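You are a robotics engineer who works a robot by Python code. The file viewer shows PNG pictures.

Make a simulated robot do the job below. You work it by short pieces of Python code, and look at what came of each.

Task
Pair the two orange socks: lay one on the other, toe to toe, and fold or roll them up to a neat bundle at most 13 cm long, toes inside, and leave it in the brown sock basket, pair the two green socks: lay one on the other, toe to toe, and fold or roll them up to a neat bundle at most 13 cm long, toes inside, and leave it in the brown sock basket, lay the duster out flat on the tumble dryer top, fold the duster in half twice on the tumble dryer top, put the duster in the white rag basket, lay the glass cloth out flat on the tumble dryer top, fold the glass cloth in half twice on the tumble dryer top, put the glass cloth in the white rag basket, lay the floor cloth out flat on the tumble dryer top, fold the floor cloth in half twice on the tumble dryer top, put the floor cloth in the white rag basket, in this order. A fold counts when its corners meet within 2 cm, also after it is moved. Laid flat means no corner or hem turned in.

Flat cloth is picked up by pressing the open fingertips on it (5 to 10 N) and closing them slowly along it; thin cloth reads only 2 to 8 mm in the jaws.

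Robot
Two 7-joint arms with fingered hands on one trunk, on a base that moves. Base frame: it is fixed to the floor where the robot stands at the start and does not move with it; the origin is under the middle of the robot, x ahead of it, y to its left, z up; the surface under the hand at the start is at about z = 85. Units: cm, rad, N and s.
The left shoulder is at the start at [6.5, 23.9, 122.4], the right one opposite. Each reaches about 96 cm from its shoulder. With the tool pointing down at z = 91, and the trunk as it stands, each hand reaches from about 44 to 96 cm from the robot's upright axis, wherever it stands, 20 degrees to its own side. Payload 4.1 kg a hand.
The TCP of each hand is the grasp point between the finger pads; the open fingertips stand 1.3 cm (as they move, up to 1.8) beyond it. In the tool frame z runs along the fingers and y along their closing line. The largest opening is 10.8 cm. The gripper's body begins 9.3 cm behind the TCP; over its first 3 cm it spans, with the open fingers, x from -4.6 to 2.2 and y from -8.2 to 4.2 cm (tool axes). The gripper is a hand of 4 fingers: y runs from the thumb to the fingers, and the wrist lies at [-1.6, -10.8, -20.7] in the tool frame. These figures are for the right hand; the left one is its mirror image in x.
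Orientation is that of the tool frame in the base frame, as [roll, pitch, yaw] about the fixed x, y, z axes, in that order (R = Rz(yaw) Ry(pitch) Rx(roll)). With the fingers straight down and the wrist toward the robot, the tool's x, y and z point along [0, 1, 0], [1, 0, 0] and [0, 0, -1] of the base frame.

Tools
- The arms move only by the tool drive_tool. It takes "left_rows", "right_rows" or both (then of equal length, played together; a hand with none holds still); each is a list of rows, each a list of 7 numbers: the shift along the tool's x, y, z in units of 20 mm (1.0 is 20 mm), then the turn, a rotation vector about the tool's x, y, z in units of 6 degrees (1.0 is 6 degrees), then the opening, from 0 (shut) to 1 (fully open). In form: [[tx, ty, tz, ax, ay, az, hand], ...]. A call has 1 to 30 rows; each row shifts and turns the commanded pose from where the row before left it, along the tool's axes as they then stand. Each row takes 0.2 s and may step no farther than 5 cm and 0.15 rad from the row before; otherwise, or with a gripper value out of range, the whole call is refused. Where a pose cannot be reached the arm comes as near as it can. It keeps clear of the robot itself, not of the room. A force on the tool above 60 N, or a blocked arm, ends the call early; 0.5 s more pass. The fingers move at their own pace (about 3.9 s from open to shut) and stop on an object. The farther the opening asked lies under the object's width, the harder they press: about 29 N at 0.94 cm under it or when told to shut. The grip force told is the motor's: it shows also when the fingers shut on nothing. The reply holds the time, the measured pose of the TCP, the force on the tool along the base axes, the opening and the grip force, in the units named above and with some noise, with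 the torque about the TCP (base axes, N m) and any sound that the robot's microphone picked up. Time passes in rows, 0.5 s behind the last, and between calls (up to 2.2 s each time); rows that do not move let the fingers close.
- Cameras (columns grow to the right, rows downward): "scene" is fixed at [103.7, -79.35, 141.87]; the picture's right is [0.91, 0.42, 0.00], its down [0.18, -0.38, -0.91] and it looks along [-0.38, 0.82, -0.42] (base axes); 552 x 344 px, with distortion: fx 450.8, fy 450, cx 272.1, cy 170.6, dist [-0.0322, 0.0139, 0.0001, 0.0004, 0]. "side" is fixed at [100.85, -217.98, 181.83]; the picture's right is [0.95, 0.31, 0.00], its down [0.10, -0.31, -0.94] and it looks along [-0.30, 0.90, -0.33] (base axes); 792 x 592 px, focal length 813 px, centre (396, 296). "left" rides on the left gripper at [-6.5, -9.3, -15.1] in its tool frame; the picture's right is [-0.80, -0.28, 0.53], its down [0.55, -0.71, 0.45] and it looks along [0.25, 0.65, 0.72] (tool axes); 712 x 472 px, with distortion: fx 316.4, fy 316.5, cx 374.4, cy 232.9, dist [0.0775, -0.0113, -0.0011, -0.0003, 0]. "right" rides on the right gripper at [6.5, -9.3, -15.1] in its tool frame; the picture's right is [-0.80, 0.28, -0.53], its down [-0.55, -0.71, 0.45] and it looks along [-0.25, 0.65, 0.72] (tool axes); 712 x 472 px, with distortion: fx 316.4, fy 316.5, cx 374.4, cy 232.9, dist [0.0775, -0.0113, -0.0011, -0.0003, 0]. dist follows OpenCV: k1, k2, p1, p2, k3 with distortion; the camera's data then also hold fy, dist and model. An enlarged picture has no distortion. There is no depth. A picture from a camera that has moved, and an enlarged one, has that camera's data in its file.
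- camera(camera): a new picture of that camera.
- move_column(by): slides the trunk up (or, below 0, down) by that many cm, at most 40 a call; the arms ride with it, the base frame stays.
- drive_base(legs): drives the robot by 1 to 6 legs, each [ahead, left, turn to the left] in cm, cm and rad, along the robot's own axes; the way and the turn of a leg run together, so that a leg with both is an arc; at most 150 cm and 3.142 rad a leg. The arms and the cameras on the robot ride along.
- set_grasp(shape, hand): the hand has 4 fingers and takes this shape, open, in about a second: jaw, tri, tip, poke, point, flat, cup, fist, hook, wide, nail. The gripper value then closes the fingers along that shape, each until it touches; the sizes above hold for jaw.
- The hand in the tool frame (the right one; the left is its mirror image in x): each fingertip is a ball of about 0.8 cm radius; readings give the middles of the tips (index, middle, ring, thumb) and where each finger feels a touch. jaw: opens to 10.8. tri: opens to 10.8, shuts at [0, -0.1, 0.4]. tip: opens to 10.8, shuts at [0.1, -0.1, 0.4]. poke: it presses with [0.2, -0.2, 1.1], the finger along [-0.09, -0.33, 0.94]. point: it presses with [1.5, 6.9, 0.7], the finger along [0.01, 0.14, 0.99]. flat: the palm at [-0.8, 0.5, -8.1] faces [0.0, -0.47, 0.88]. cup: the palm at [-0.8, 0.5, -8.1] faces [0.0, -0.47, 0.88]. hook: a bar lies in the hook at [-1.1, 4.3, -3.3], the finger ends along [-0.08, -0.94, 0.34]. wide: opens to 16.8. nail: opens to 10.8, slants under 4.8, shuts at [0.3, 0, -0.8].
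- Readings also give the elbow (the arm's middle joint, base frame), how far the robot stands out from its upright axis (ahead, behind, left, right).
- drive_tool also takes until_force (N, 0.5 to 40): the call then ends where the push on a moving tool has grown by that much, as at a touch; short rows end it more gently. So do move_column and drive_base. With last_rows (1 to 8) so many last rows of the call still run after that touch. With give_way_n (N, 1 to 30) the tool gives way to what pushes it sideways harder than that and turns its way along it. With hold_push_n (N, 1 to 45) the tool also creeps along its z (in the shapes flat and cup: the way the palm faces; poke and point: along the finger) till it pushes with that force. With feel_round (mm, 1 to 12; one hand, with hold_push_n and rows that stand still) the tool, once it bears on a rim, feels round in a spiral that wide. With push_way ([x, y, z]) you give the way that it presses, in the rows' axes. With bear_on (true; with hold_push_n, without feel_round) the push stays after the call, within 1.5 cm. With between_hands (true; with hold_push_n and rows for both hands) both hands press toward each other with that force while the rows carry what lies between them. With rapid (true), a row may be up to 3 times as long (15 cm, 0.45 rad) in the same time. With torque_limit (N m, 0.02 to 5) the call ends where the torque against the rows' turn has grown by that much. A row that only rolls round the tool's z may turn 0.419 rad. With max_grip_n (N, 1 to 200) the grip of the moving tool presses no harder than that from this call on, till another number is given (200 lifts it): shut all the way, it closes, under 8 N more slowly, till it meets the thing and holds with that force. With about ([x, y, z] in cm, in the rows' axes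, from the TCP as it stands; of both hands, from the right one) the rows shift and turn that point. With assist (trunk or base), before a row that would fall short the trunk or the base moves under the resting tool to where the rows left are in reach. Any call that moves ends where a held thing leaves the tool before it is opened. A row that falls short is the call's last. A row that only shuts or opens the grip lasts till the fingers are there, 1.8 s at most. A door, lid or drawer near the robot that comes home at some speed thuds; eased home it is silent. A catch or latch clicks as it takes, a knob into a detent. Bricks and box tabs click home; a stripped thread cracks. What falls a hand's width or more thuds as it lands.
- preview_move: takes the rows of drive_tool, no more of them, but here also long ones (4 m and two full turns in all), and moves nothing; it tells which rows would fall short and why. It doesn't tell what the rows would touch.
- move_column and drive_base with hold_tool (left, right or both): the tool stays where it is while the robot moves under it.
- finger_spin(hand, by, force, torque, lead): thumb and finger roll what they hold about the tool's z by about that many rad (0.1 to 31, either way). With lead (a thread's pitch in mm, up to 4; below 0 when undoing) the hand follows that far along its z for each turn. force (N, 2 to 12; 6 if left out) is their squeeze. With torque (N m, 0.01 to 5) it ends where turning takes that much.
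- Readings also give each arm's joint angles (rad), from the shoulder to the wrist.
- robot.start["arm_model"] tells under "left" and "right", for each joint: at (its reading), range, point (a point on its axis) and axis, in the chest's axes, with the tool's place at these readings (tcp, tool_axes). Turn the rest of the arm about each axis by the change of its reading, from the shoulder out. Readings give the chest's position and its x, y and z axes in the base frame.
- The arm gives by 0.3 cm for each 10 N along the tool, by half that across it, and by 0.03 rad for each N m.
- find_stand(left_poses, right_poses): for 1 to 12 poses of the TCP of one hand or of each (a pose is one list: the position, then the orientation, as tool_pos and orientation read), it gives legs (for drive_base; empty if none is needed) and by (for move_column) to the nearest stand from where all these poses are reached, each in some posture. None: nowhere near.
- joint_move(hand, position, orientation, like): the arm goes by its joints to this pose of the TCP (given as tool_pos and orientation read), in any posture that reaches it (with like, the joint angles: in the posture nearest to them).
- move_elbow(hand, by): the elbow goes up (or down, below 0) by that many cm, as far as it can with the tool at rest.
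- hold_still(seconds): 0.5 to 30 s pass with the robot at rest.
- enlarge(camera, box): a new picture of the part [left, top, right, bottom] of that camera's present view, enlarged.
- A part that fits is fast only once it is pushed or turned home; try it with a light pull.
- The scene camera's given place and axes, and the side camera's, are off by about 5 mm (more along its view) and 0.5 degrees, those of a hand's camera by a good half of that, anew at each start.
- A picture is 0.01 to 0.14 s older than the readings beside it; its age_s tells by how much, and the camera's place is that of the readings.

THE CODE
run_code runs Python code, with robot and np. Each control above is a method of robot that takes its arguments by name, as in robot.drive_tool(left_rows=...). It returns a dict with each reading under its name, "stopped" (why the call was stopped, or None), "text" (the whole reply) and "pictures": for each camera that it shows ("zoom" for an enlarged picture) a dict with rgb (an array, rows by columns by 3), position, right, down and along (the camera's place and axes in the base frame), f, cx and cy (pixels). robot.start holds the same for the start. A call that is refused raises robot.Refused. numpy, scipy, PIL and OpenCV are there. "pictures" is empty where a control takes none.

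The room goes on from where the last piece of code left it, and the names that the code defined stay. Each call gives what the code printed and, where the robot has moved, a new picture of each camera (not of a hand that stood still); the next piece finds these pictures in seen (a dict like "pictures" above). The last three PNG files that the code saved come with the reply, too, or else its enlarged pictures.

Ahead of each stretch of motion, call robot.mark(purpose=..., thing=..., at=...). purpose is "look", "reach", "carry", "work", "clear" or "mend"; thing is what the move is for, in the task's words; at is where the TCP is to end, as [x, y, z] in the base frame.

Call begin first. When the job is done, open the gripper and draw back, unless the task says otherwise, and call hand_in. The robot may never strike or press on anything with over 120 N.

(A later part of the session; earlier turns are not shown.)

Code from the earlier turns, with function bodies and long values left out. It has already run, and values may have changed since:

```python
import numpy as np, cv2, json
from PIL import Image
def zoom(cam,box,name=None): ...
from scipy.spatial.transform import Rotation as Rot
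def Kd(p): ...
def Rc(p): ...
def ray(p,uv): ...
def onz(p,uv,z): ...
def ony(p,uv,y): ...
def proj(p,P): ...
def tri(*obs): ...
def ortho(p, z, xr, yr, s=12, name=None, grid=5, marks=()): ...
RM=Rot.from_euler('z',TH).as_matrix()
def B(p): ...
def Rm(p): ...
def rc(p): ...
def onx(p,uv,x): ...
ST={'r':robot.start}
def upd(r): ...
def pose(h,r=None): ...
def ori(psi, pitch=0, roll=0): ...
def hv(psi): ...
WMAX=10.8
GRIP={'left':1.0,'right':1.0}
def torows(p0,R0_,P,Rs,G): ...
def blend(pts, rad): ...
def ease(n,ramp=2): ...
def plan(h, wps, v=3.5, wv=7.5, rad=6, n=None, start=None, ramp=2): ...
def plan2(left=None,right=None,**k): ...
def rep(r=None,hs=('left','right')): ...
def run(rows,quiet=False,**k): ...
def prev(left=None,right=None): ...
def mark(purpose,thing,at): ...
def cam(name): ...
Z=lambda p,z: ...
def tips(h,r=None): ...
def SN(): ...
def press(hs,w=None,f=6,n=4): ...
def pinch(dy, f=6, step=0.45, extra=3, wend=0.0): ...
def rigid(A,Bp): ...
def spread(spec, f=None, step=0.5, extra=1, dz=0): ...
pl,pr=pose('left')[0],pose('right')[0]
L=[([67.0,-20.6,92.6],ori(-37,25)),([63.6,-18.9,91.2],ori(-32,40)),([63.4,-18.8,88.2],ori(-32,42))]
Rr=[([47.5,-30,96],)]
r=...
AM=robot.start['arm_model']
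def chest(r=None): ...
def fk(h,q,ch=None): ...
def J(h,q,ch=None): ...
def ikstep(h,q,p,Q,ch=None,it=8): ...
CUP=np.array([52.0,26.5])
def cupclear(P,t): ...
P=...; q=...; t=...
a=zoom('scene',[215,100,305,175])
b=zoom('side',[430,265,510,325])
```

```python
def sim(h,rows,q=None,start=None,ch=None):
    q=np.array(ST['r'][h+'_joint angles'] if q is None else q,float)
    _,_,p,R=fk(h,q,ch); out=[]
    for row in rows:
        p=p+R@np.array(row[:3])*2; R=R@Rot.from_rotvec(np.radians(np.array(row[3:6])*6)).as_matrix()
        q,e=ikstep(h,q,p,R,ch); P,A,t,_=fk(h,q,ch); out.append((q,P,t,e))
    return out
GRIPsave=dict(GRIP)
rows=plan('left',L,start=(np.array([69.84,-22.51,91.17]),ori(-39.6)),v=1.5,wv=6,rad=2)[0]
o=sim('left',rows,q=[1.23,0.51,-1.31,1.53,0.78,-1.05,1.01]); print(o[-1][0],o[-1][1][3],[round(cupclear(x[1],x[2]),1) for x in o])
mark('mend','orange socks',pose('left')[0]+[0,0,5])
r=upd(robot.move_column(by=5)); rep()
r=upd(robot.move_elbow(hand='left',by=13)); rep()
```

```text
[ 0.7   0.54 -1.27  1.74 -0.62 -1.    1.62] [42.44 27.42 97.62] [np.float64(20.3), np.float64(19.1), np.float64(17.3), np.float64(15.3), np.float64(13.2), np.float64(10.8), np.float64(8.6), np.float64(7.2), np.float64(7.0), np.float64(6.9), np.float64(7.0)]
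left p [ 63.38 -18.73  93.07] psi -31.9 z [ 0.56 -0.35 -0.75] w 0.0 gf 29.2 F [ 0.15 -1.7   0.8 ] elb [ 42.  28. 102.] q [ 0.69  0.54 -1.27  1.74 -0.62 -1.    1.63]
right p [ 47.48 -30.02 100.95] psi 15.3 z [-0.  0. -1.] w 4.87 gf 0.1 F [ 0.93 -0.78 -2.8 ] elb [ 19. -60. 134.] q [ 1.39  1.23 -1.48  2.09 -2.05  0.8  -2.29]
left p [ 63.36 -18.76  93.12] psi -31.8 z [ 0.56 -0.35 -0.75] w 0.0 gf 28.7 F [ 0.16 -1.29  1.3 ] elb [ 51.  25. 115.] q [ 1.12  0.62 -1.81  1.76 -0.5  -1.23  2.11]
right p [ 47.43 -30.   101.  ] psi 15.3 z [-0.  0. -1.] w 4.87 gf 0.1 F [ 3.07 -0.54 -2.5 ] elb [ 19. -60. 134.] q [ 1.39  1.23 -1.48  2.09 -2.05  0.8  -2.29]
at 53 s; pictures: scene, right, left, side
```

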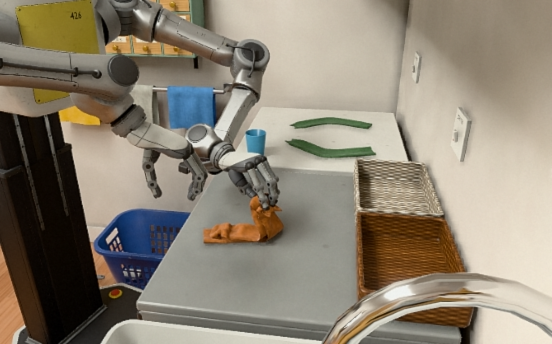

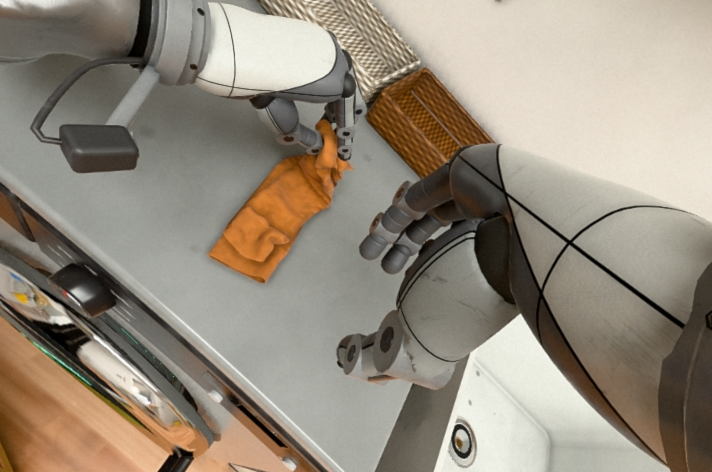

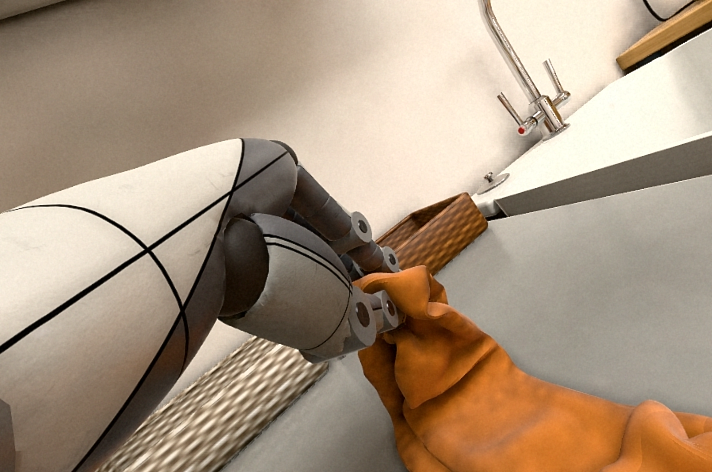

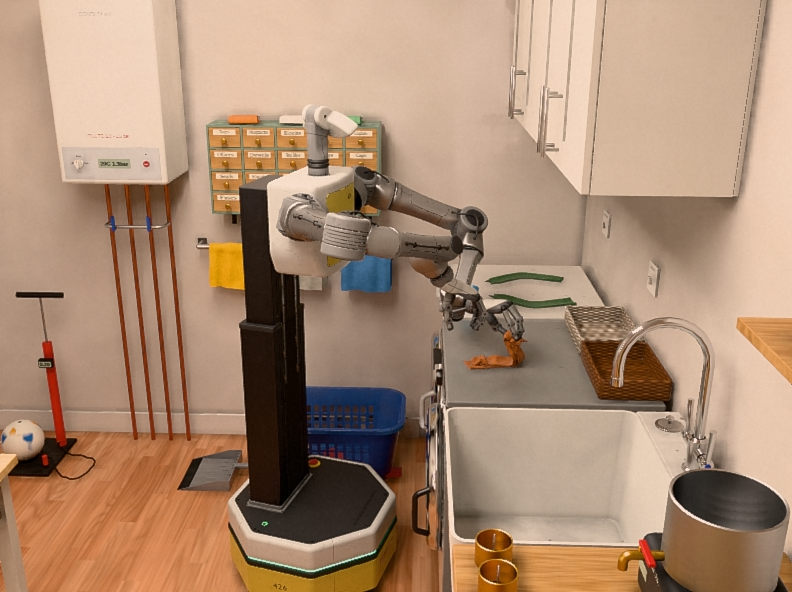

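```python
def check(rows,verbose=True):
    res={}
    for k,rw in rows.items():
        h=k.split('_')[0]; o=sim(h,rw); lim=np.array(AM[h]['range'])
        cc=min(cupclear(x[1],x[2]) for x in o)
        cb=1e9;tb=1e9
        for q,P,t,e in o:
            pts=np.vstack([np.linspace(P[1],P[3],8),np.linspace(P[3],P[5],8),P[6:7]])
            cb=min(cb,np.hypot(np.maximum(66-pts[:,0],0),np.maximum(145.5-pts[:,2],0)).min())
            tb=min(tb,np.hypot(np.maximum(42-pts[:,0],0),np.maximum(pts[:,2]-85,0)).min())
        qs=np.array([x[0] for x in o]); mg=np.minimum(qs-lim[:,0],lim[:,1]-qs).min(0)
        res[h]=dict(cup=cc,cupb=cb,top=tb,margin=mg.min(),err=max(x[3] for x in o))
        if verbose: print(' chk',h,'n',len(rw),'cup %.0f cupboard %.0f top %.0f margin %.2f(j%d) err %.2f'%(cc,cb,tb,mg.min(),mg.argmin()+1,res[h]['err']),'elb',o[-1][1][3].round(0),'q',o[-1][0])
    return all(v['cup']>10 and v['cupb']>8 and v['top']>7 and v['err']<0.5 for v in res.values())
def go(left=None,right=None,force=False,opts={},**k):
    rows=plan2(left,right,**k); ok=check(rows)
    n=len(next(iter(rows.values())))
    pr_=robot.preview_move(**(rows if n<=30 else plan2(left,right,**{**k,'n':30})))
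    ok2='every row is in reach' in pr_['text']
    if not ok2: print('PREVIEW',pr_['text'][:700])
    if (ok and ok2) or force: return run(rows,**opts)
    print('NOT MOVED'); return None
mark('mend','orange socks',[71.3,-23.6,86.8])
r=go(left=[([68,-21,92],ori(-38,10)),([71.3,-23.6,87.0],ori(-42,-22))],right=[([52,-24,96],ori(12,8),0.0),([60.3,-19.3,91],ori(10,18)),([60.3,-19.3,87.3],ori(10,18))],v=1.8,wv=6,rad=3)
zoom('scene',[205,180,345,280],'a.png');zoom('side',[450,310,590,390],'b.png');
```

```text
chk left n 15 cup 20 cupboard 20 top 16 margin 0.44(j3) err 0.00 elb [ 49.   2. 125.] q [ 1.54  0.14 -1.94  0.79  1.88 -0.82  0.47]
 chk right n 15 cup 46 cupboard 38 top 16 margin 0.00(j5) err 0.19 elb [ 29. -51. 117.] q [ 1.09  0.73 -1.37  1.8  -2.86  0.87 -1.83]
left p [ 71.34 -23.64  87.02] psi -42.1 z [-0.28  0.25 -0.93] w 0.0 gf 29.0 F [-0.33  0.3  -0.4 ] elb [ 49.   3. 124.] q [ 1.53  0.14 -1.91  0.8   1.84 -0.84  0.48]
right p [ 60.34 -19.33  87.27] psi 10.0 z [ 0.31  0.06 -0.95] w 0.0 gf 11.8 F [-0.56 -0.88 -1.5 ] elb [ 28. -51. 116.] q [ 1.06  0.73 -1.34  1.8  -2.86  0.87 -1.87]
at 57 s; pictures: scene, right, left, side, a.png, b.png
```

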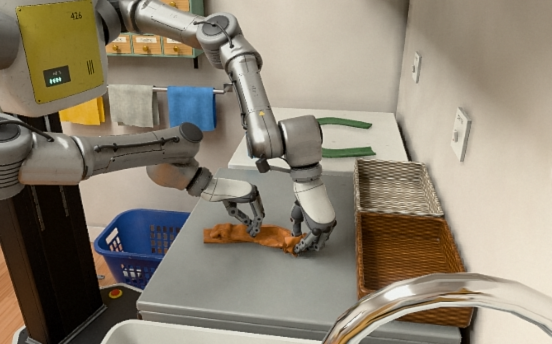

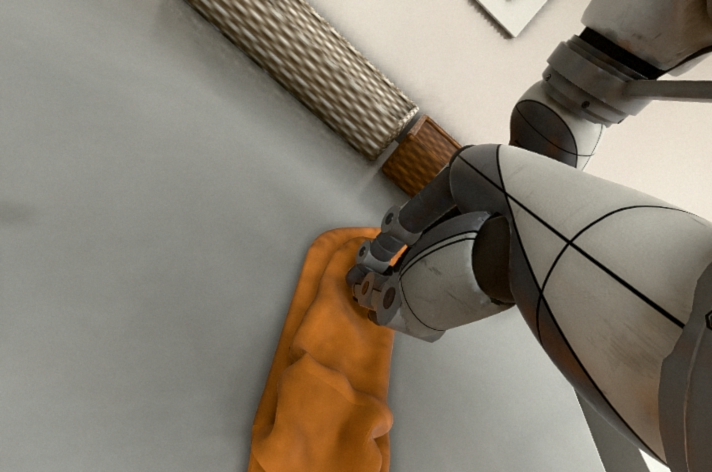

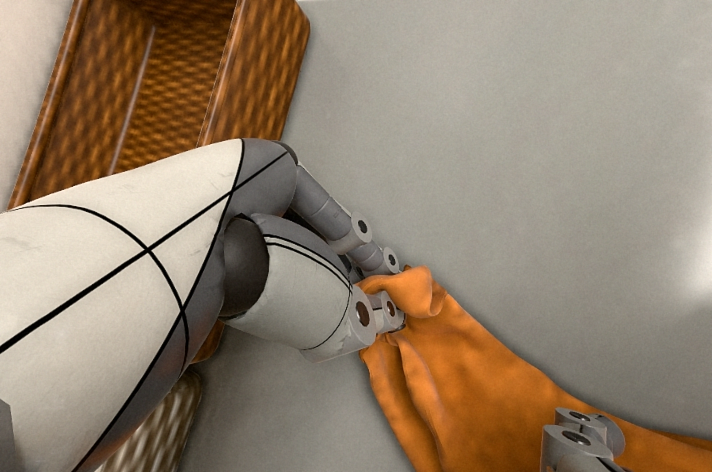

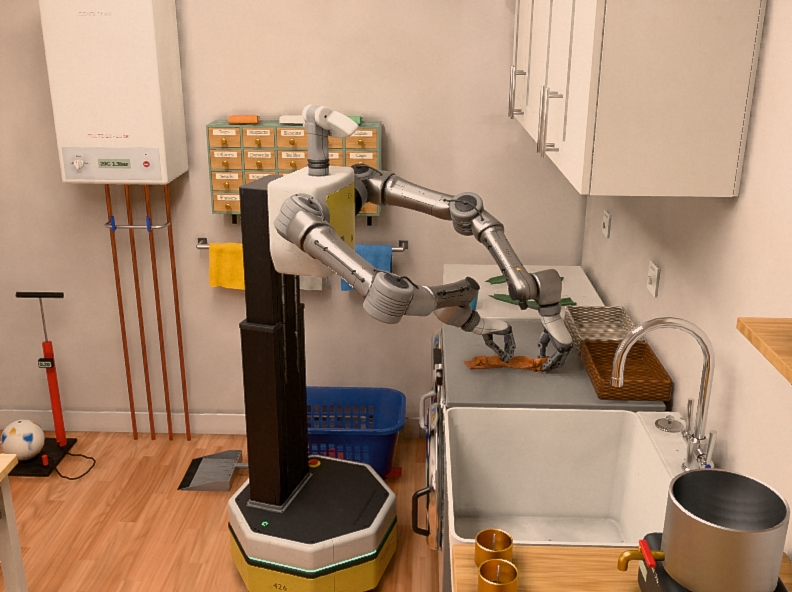

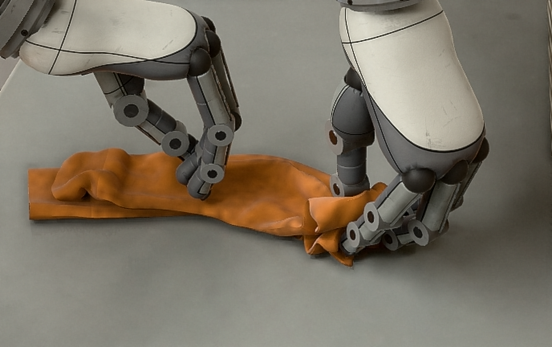

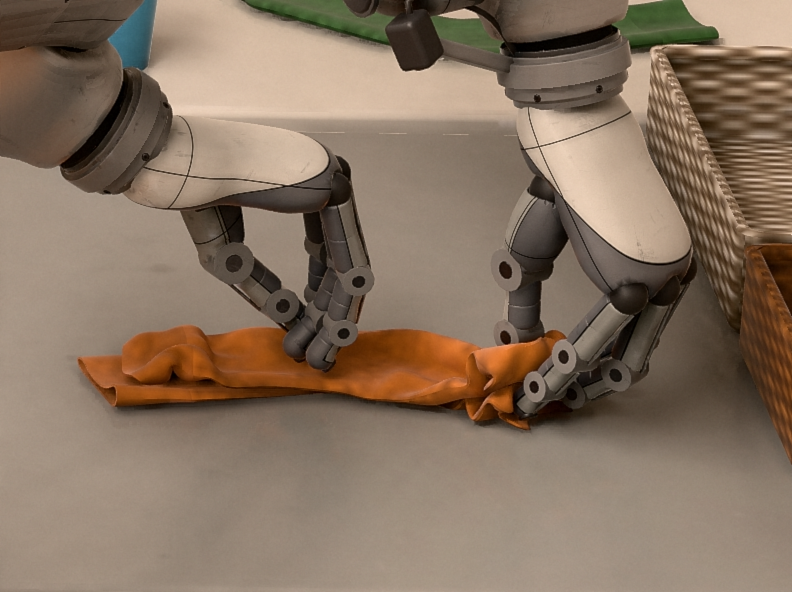

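```python
def down_way(h): return [float(x) for x in pose(h)[1].T@np.array([0,0,-1.])]
mark('mend','orange socks',[76.5,-28.3,86.7])
r=run({'right_rows':[[0,0,0,0,0,0,0.0]]*7},hold_push_n=10,push_way=down_way('right'),bear_on=True)
r=run({'left_rows':[[0,0,0,0,0,0,0.0]]*2},max_grip_n=2)
pl=pose('left')[0]
rows=plan2(left=[(Z(pl,86.8)+3.5*hv(-42),ori(-42,-12))],v=0.6)
r=run(rows,until_force=7)
rep()
zoom('scene',[235,195,355,280],'a.png');zoom('side',[480,325,590,390],'b.png');zoom('left',[300,200,560,440],'c.png');
```

```text
right p [ 60.4  -19.36  86.22] psi 10.0 z [ 0.31  0.06 -0.95] w 0.0 gf 29.2 F [ 1.38 -1.01 10.7 ] elb [ 27. -51. 114.] q [ 0.99  0.72 -1.28  1.78 -2.88  0.86 -1.93]
left p [ 71.31 -23.61  87.1 ] psi -42.1 z [-0.28  0.25 -0.93] w 0.0 gf 3.3 F [-0.51  0.04  0.9 ] elb [ 49.   2. 124.] q [ 1.53  0.14 -1.9   0.79  1.84 -0.84  0.47]
left p [ 73.79 -25.93  86.8 ] psi -42.2 z [-0.16  0.14 -0.98] w 0.0 gf 2.1 F [-4.31  2.03  1.1 ] elb [ 49.   3. 124.] q [ 1.53  0.14 -1.99  0.82  1.76 -0.62  0.58]
left p [ 73.79 -25.93  86.8 ] psi -42.2 z [-0.16  0.14 -0.98] w 0.0 gf 2.1 F [-4.31  2.03  1.1 ] elb [ 49.   3. 124.] q [ 1.53  0.14 -1.99  0.82  1.76 -0.62  0.58]
right p [ 60.45 -19.38  86.23] psi 10.0 z [ 0.31  0.06 -0.95] w 0.0 gf 29.2 F [ 0.52 -2.22  9.4 ] elb [ 25. -50. 111.] q [ 0.89  0.7  -1.15  1.77 -2.86  0.87 -2.08]
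at 63 s; pictures: scene, right, left, side, a.png, b.png, c.png
```

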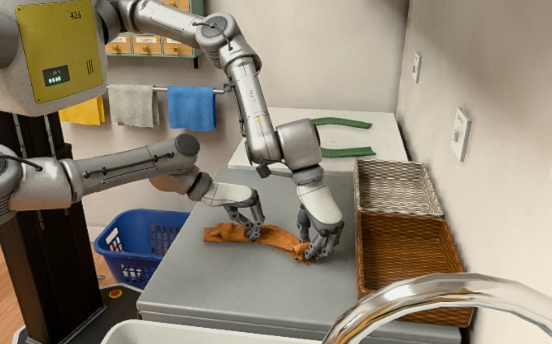

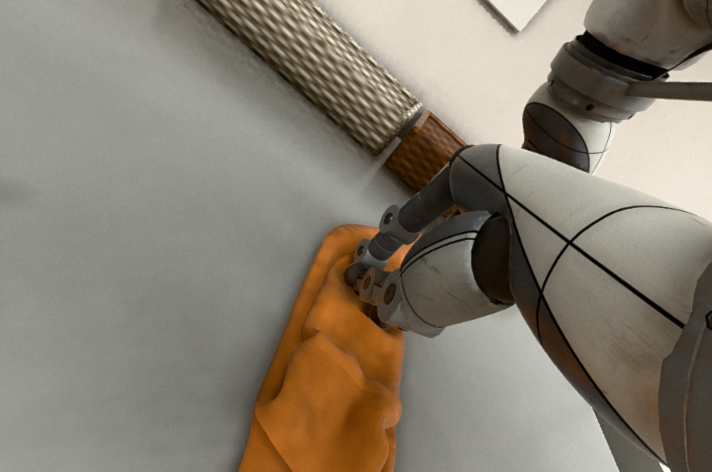

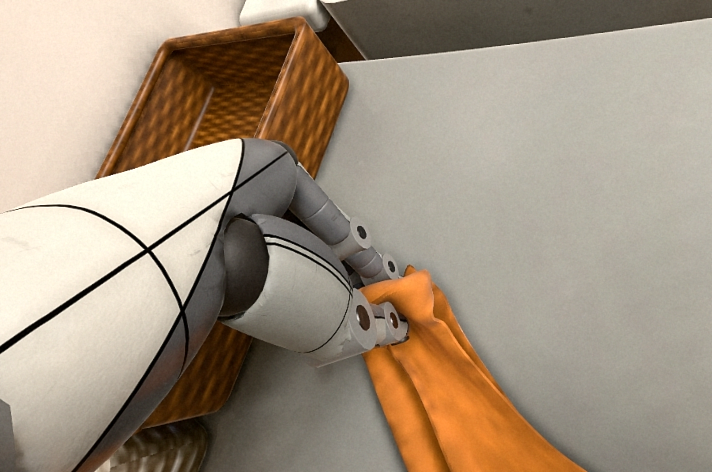

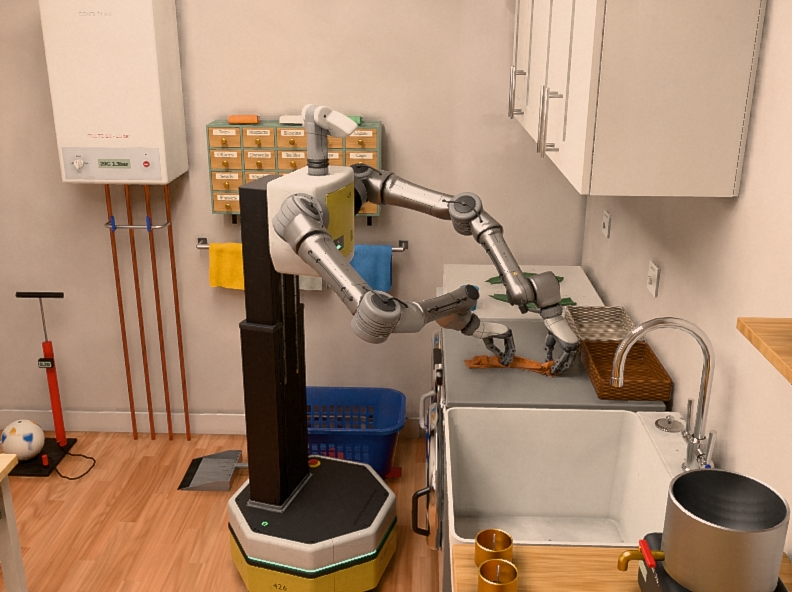

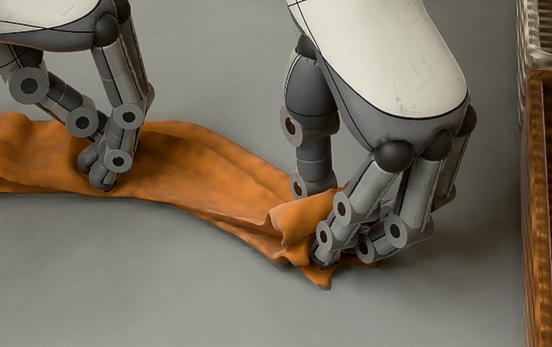

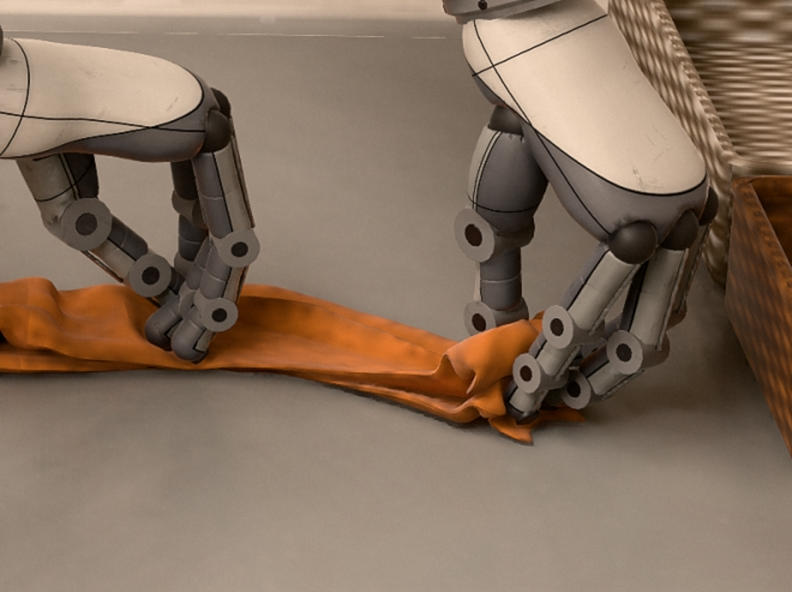

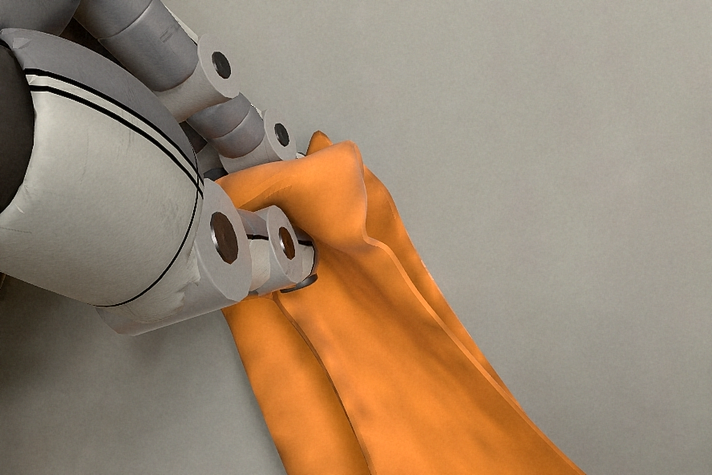

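```python
pl=pose('left')[0]
rows=plan2(left=[(Z(pl,86.7)+3.5*hv(-42),ori(-42,0))],v=0.6)
r=run(rows,until_force=7,max_grip_n=1)
rep()
zoom('scene',[235,195,355,280],'a.png');zoom('side',[480,325,590,390],'b.png');zoom('left',[300,200,560,440],'c.png');
```

```text
left p [ 76.35 -28.25  86.9 ] psi -41.7 z [ 0.  0. -1.] w 0.0 gf 1.1 F [-7.62  4.31  5.9 ] elb [ 50.   4. 123.] q [ 1.5   0.18 -2.03  0.89  1.33 -0.41  0.98]
left p [ 76.35 -28.25  86.9 ] psi -41.7 z [ 0.  0. -1.] w 0.0 gf 1.1 F [-7.62  4.31  5.9 ] elb [ 50.   4. 123.] q [ 1.5   0.18 -2.03  0.89  1.33 -0.41  0.98]
right p [ 60.56 -19.45  86.27] psi 10.1 z [ 0.31  0.05 -0.95] w 0.0 gf 28.8 F [ 4.51 -2.82  9.5 ] elb [ 25. -50. 111.] q [ 0.89  0.7  -1.15  1.77 -2.86  0.87 -2.08]
at 65 s; pictures: scene, left, side, a.png, b.png, c.png
```

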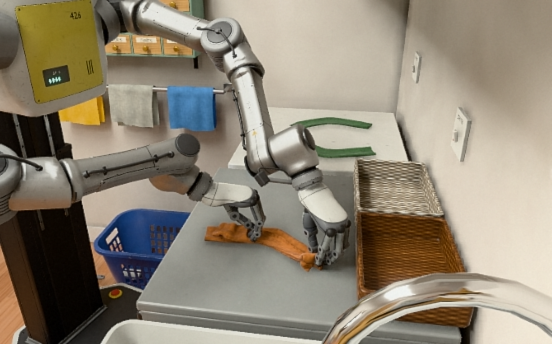

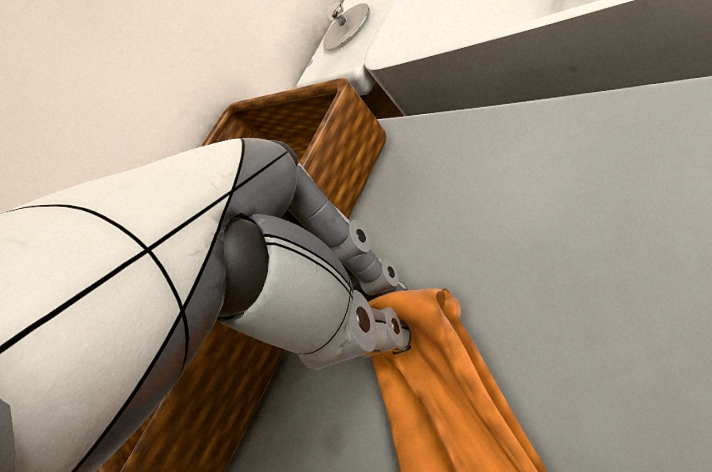

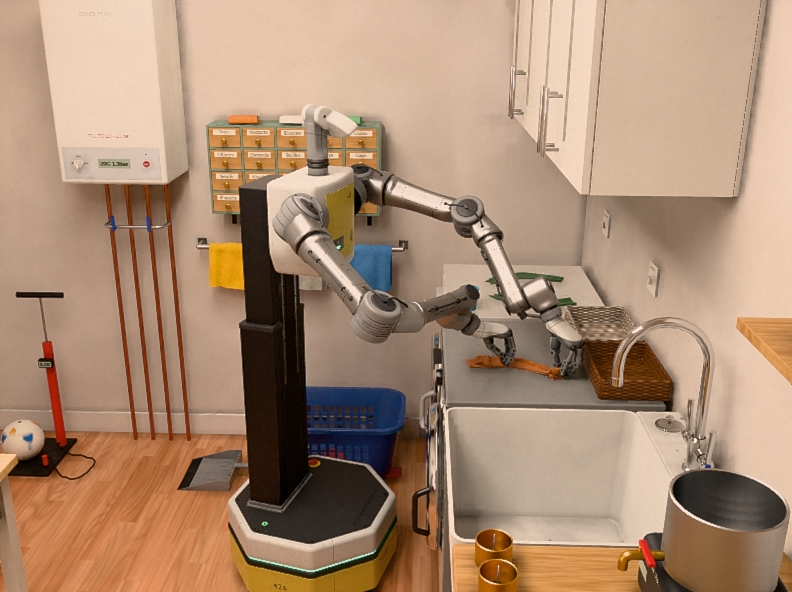

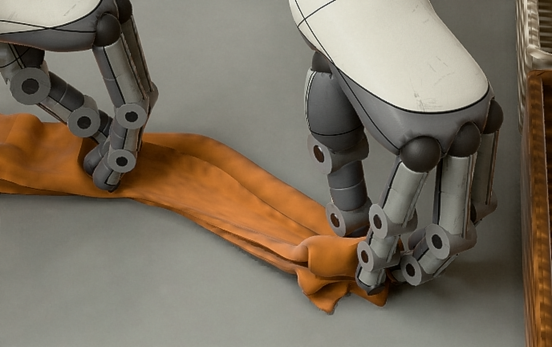

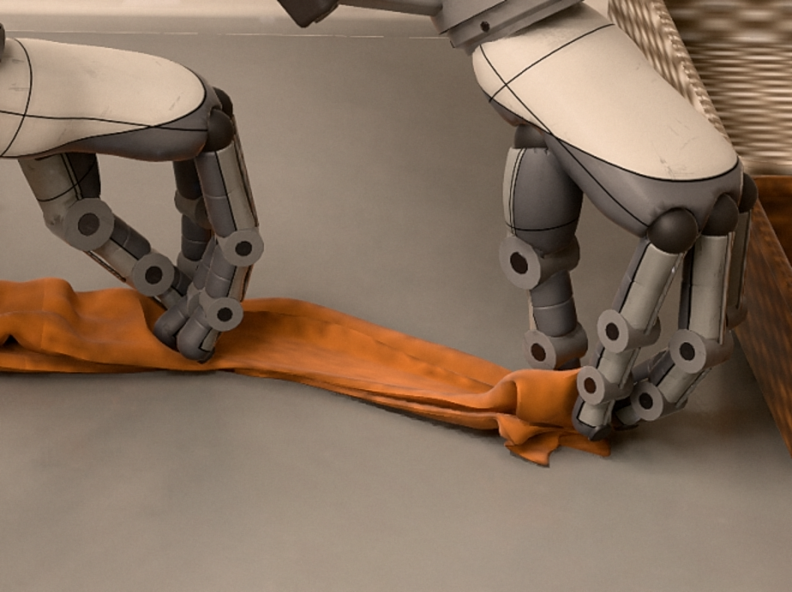

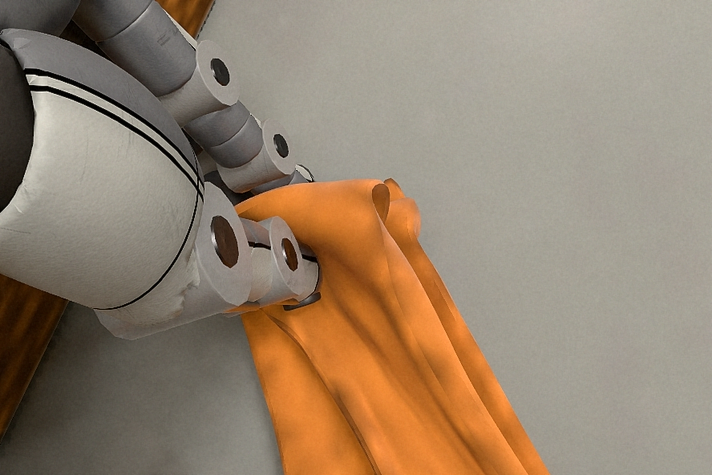

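```python
pl=pose('left')[0]
mark('clear','orange socks',Z(pl,90))
r=run({'left_rows':[[0,0,0,0,0,0,w/WMAX] for w in (0.4,0.8,1.2,1.6,2.0)]},max_grip_n=200)
r=go(left=[(Z(pl,91)-1.0*hv(-42),ori(-42,0),4.0)],v=1.2)
zoom('scene',[235,195,355,280],'a.png');zoom('side',[480,325,590,390],'b.png');zoom('left',[300,200,560,440],'c.png');
```

```text
left p [ 76.24 -28.23  86.95] psi -41.8 z [-0.    0.01 -1.  ] w 2.21 gf 0.0 F [-0.46 -0.91  1.7 ] elb [ 50.   4. 123.] q [ 1.5   0.18 -2.03  0.9   1.33 -0.42  0.98]
 chk left n 6 cup 35 cupboard 23 top 19 margin 0.54(j3) err 0.00 elb [ 51.   6. 127.] q [ 1.58  0.28 -2.02  1.08  1.24 -0.44  1.1 ]
left p [ 75.89 -27.58  90.74] psi -41.8 z [ 0. -0. -1.] w 3.92 gf 0.2 F [-1.51  0.53  1.7 ] elb [ 51.   7. 127.] q [ 1.56  0.28 -2.    1.06  1.22 -0.45  1.1 ]
at 71 s; pictures: scene, left, side, a.png, b.png, c.png
```

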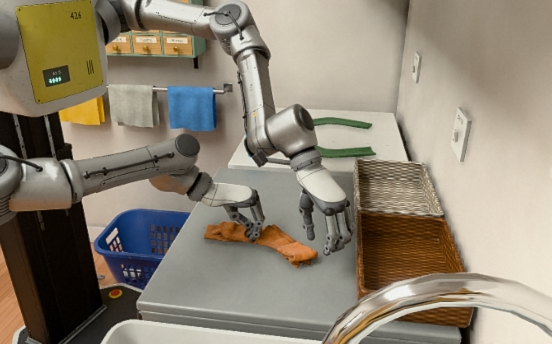

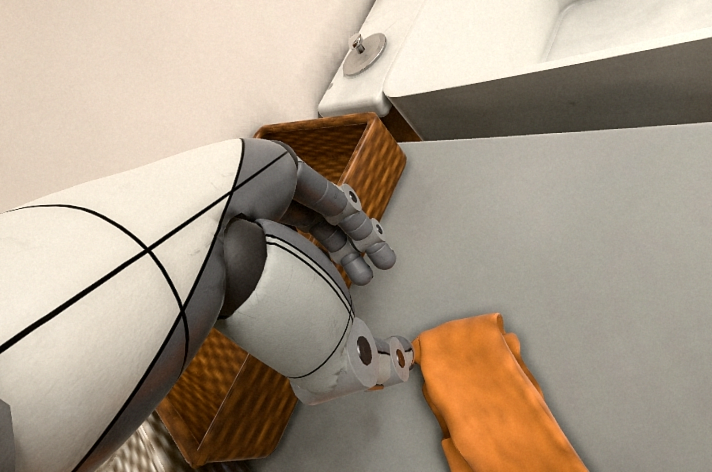

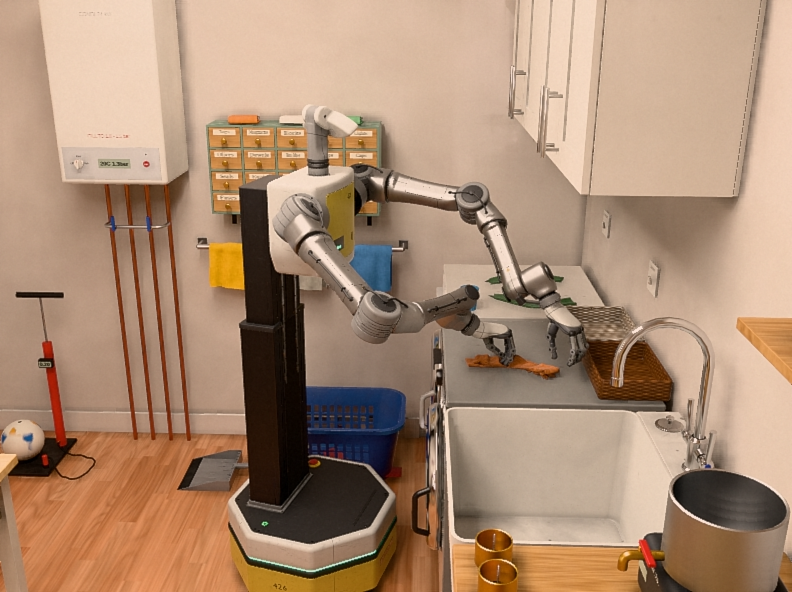

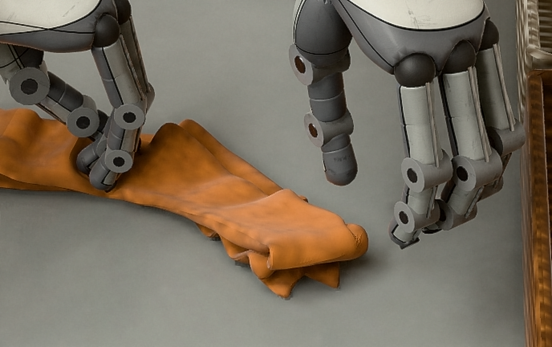

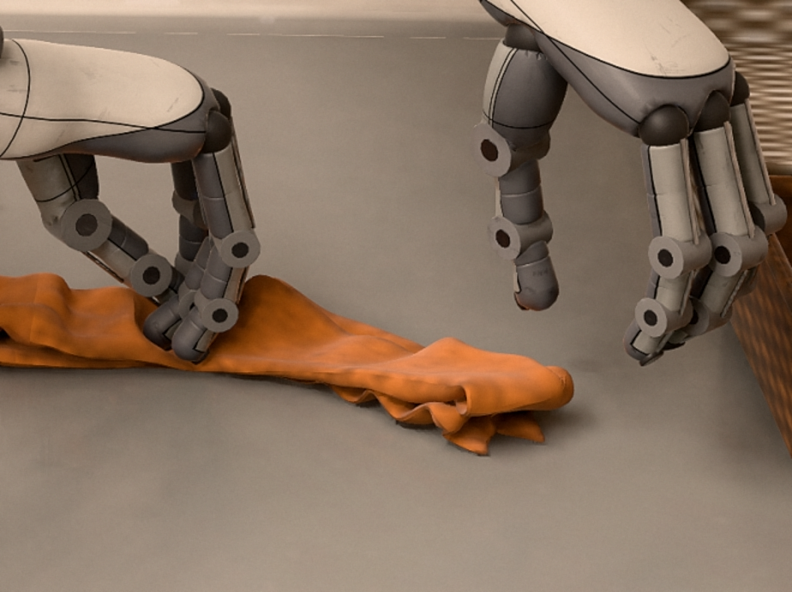

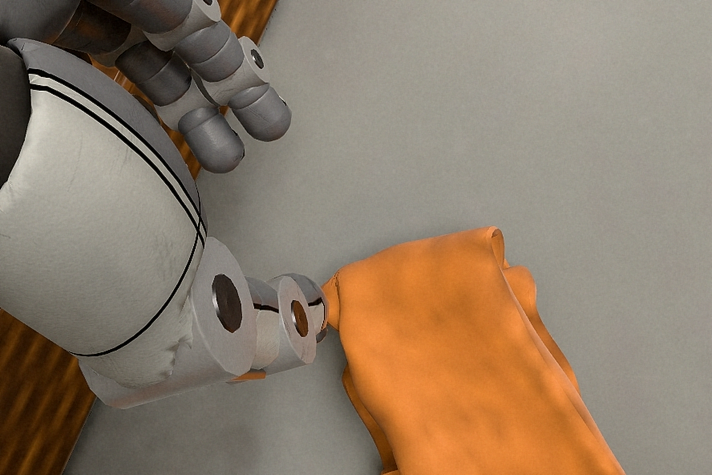

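```python
Vl=cam('left');zs=rc(zoom('scene',[190,190,350,290]))
a=ortho(Vl,86.6,(45,85),(-38,-8),16,marks=tips('left'));b=ortho(zs,85.3,(45,85),(-38,-8),16)
Image.fromarray(np.hstack([a,b])).save('a.png')
zs2=rc(zoom('scene',[235,195,355,280]));zl2=rc(zoom('left',[300,200,560,440]))
print(tri((zs2,(270,268)),(zl2,(497,232))),tri((zs2,(362,232)),(zl2,(335,285))),onz(zs2,(287,297),85.2),onz(zs2,(336,287),85.2))
```

```text
(array([ 70.73, -29.52,  86.43]), [0.18, 0.18]) (array([ 74.98, -26.19,  86.64]), [0.31, 0.31]) [ 71.84 -29.99  85.2 ] [ 74.19 -28.79  85.2 ]
at 71 s; pictures: a.png
```

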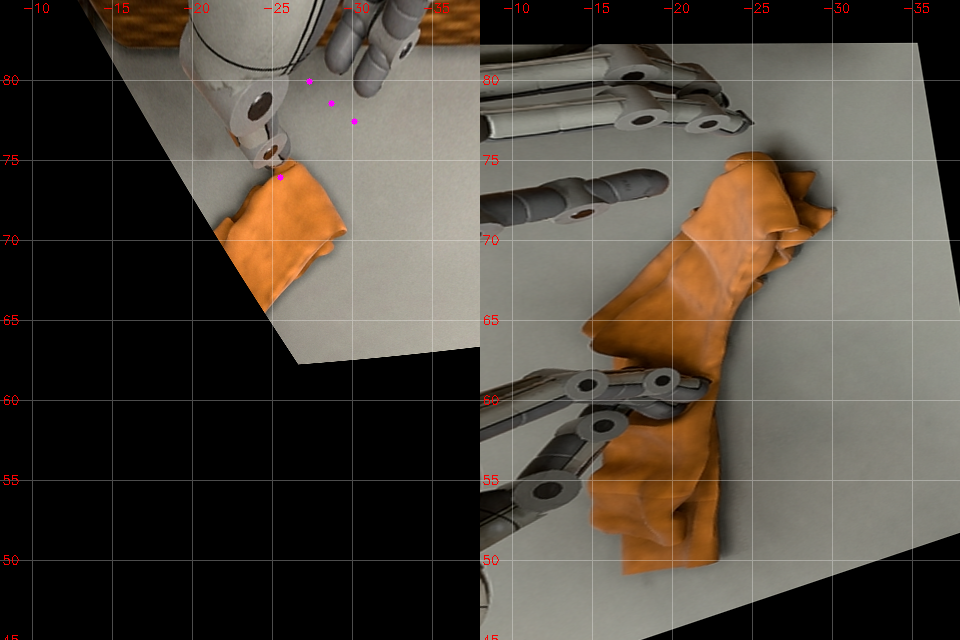

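```python
g=np.array([71.9,-26.7,0]); pr=pose('right')[0]
mark('reach','orange socks',Z(g,86.4))
r=go(left=[(Z(g,89.5),ori(-47,0),4.2),(Z(g,86.7),)],right=[(Z(pr,91)+[-1,0,0],ori(10,12),4.5),([49,-29,96],ori(12,0))],v=2.2,rad=3)
r=press(['left'],f=7,n=4)
zoom('side',[490,330,580,390],'a.png')
mark('work','orange socks',Z(g,86.4))
def pinch(dy,f=6,step=0.45,extra=2,wend=0.0,**k):
    n=max(int(np.ceil((GRIP[h]*WMAX-wend)/step)) for h in dy)
    rows={}
    for h,s in dy.items():
        w0=GRIP[h]*WMAX; d=(w0-wend)/n
        R=pose(h)[1]; y=R[:,1].copy(); y[2]=0; y/=np.linalg.norm(y); t=R.T@y*s*d/2
        rows[h+'_rows']=[[*map(float,t),0,0,0,max(0,(w0-d*(i+1))/WMAX)] for i in range(n)]+[[0,0,0,0,0,0,wend/WMAX]]*extra
    return run(rows,hold_push_n=f,**k)
r=pinch({'left':-0.4},f=6,max_grip_n=12)
print(r['left_fingertips'])
zoom('scene',[235,195,355,280],'b.png');zoom('side',[490,330,580,390],'c.png');
```

```text
chk left n 11 cup 34 cupboard 23 top 18 margin 0.56(j3) err 0.00 elb [ 52.   9. 125.] q [ 1.49  0.32 -2.    1.18  0.98 -0.42  1.23]
 chk right n 11 cup 47 cupboard 40 top 15 margin 0.04(j5) err 0.00 elb [ 19. -60. 124.] q [ 1.06  1.1  -1.17  2.04 -2.21  0.98 -2.32]
left p [ 71.92 -26.73  86.68] psi -47.2 z [ 0.   -0.01 -1.  ] w 4.12 gf 0.1 F [-0.95  0.68  0.9 ] elb [ 52.   9. 125.] q [ 1.49  0.33 -2.    1.19  0.97 -0.41  1.23]
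right p [ 48.9  -28.96  95.56] psi 11.7 z [-0.   -0.01 -1.  ] w 4.51 gf 0.1 F [ 3.16  0.16 -2.7 ] elb [ 19. -59. 123.] q [ 1.05  1.09 -1.16  2.04 -2.22  1.   -2.32]
left p [ 71.93 -26.72  86.53] psi -47.2 z [-0. -0. -1.] w 4.23 gf 0.0 F [-0.22 -0.04  5.5 ] elb [ 52.   9. 124.] q [ 1.49  0.32 -2.    1.18  0.98 -0.41  1.22]
left p [ 70.77 -25.48  86.64] psi -47.2 z [ 0.   -0.01 -1.  ] w 0.0 gf 12.6 F [-1.42 -1.37  6.8 ] elb [ 52.  11. 124.] q [ 1.47  0.38 -1.97  1.27  0.87 -0.45  1.29]
[[-0.88, 0.48, 0.53], [0.92, 0.57, 0.51], [2.81, 0.13, 0.03], [-0.1, -1.12, 0.37]]
at 78 s; pictures: scene, right, left, side, a.png, b.png, c.png
```

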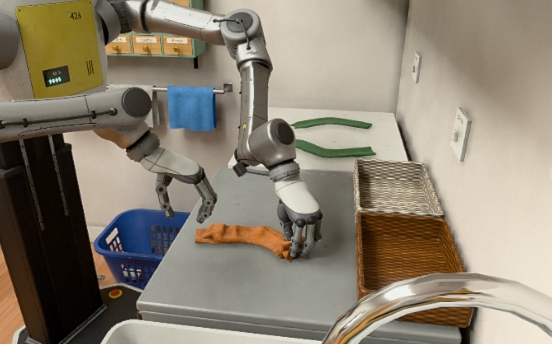

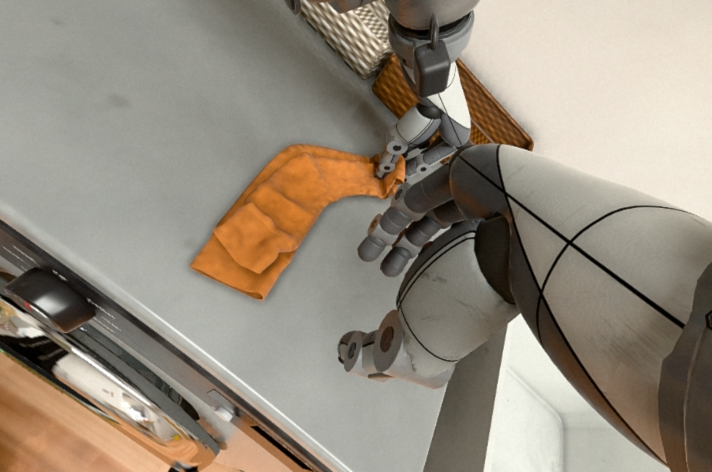

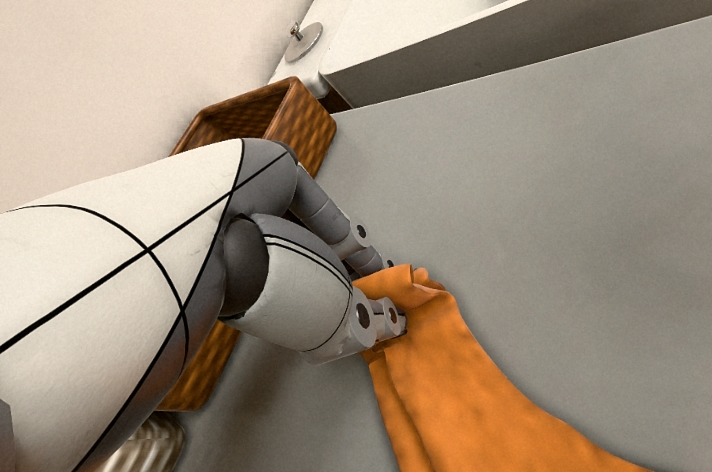

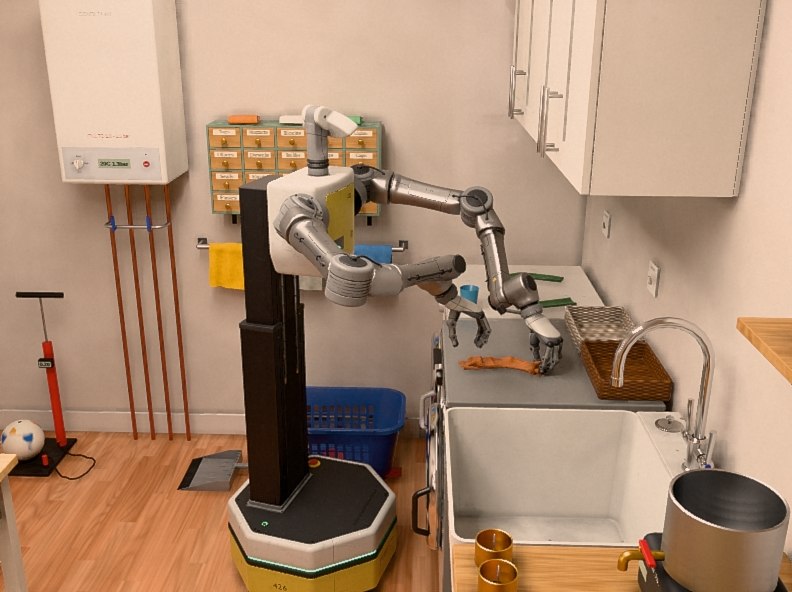

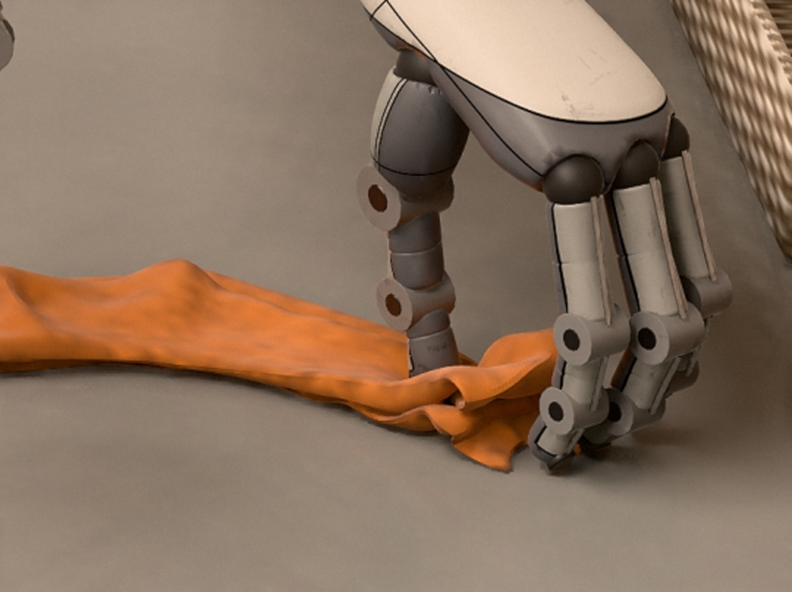

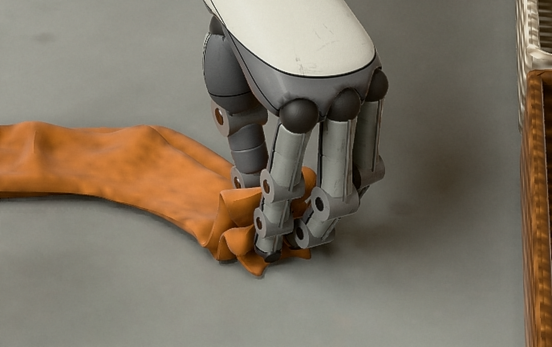

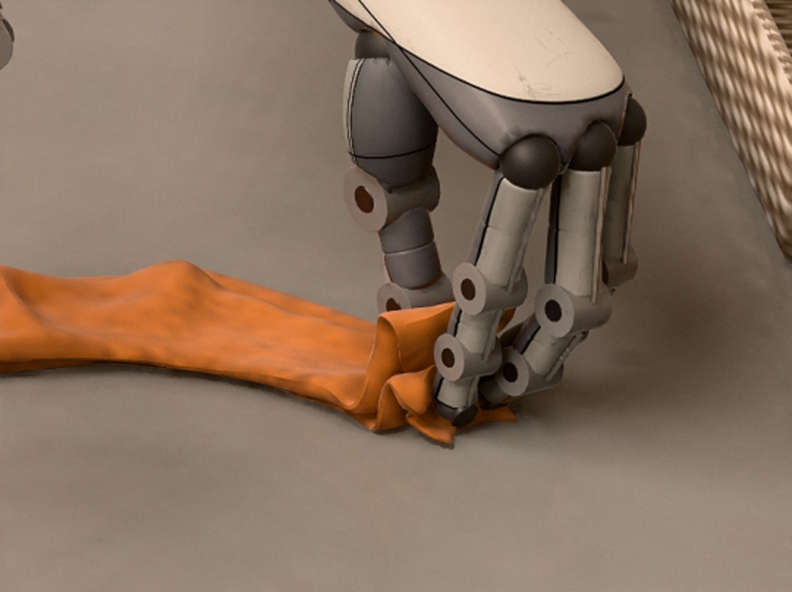

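```python
L=[([69.6,-24.3,90.8],ori(-45,12)),([65.6,-21.2,91.0],ori(-36,32)),([64.8,-20.7,88.0],ori(-32,40))]
mark('work','orange socks',L[-1][0])
r=go(left=L,v=1.5,wv=6,rad=2)
zoom('scene',[185,190,335,275],'a.png');zoom('side',[450,320,570,390],'b.png');zoom('right',[170,80,450,330],'c.png');
```

```text
chk left n 11 cup 14 cupboard 25 top 11 margin 0.62(j3) err 0.00 elb [ 47.  24. 108.] q [ 0.91  0.53 -1.6   1.56 -0.59 -1.05  1.98]
left p [ 64.78 -20.71  87.71] psi -32.1 z [ 0.55 -0.34 -0.77] w 0.0 gf 12.2 F [-1.2  -1.33  0.8 ] elb [ 47.  24. 107.] q [ 0.9   0.52 -1.59  1.55 -0.59 -1.04  1.97]
at 81 s; pictures: scene, left, side, a.png, b.png, c.png
```

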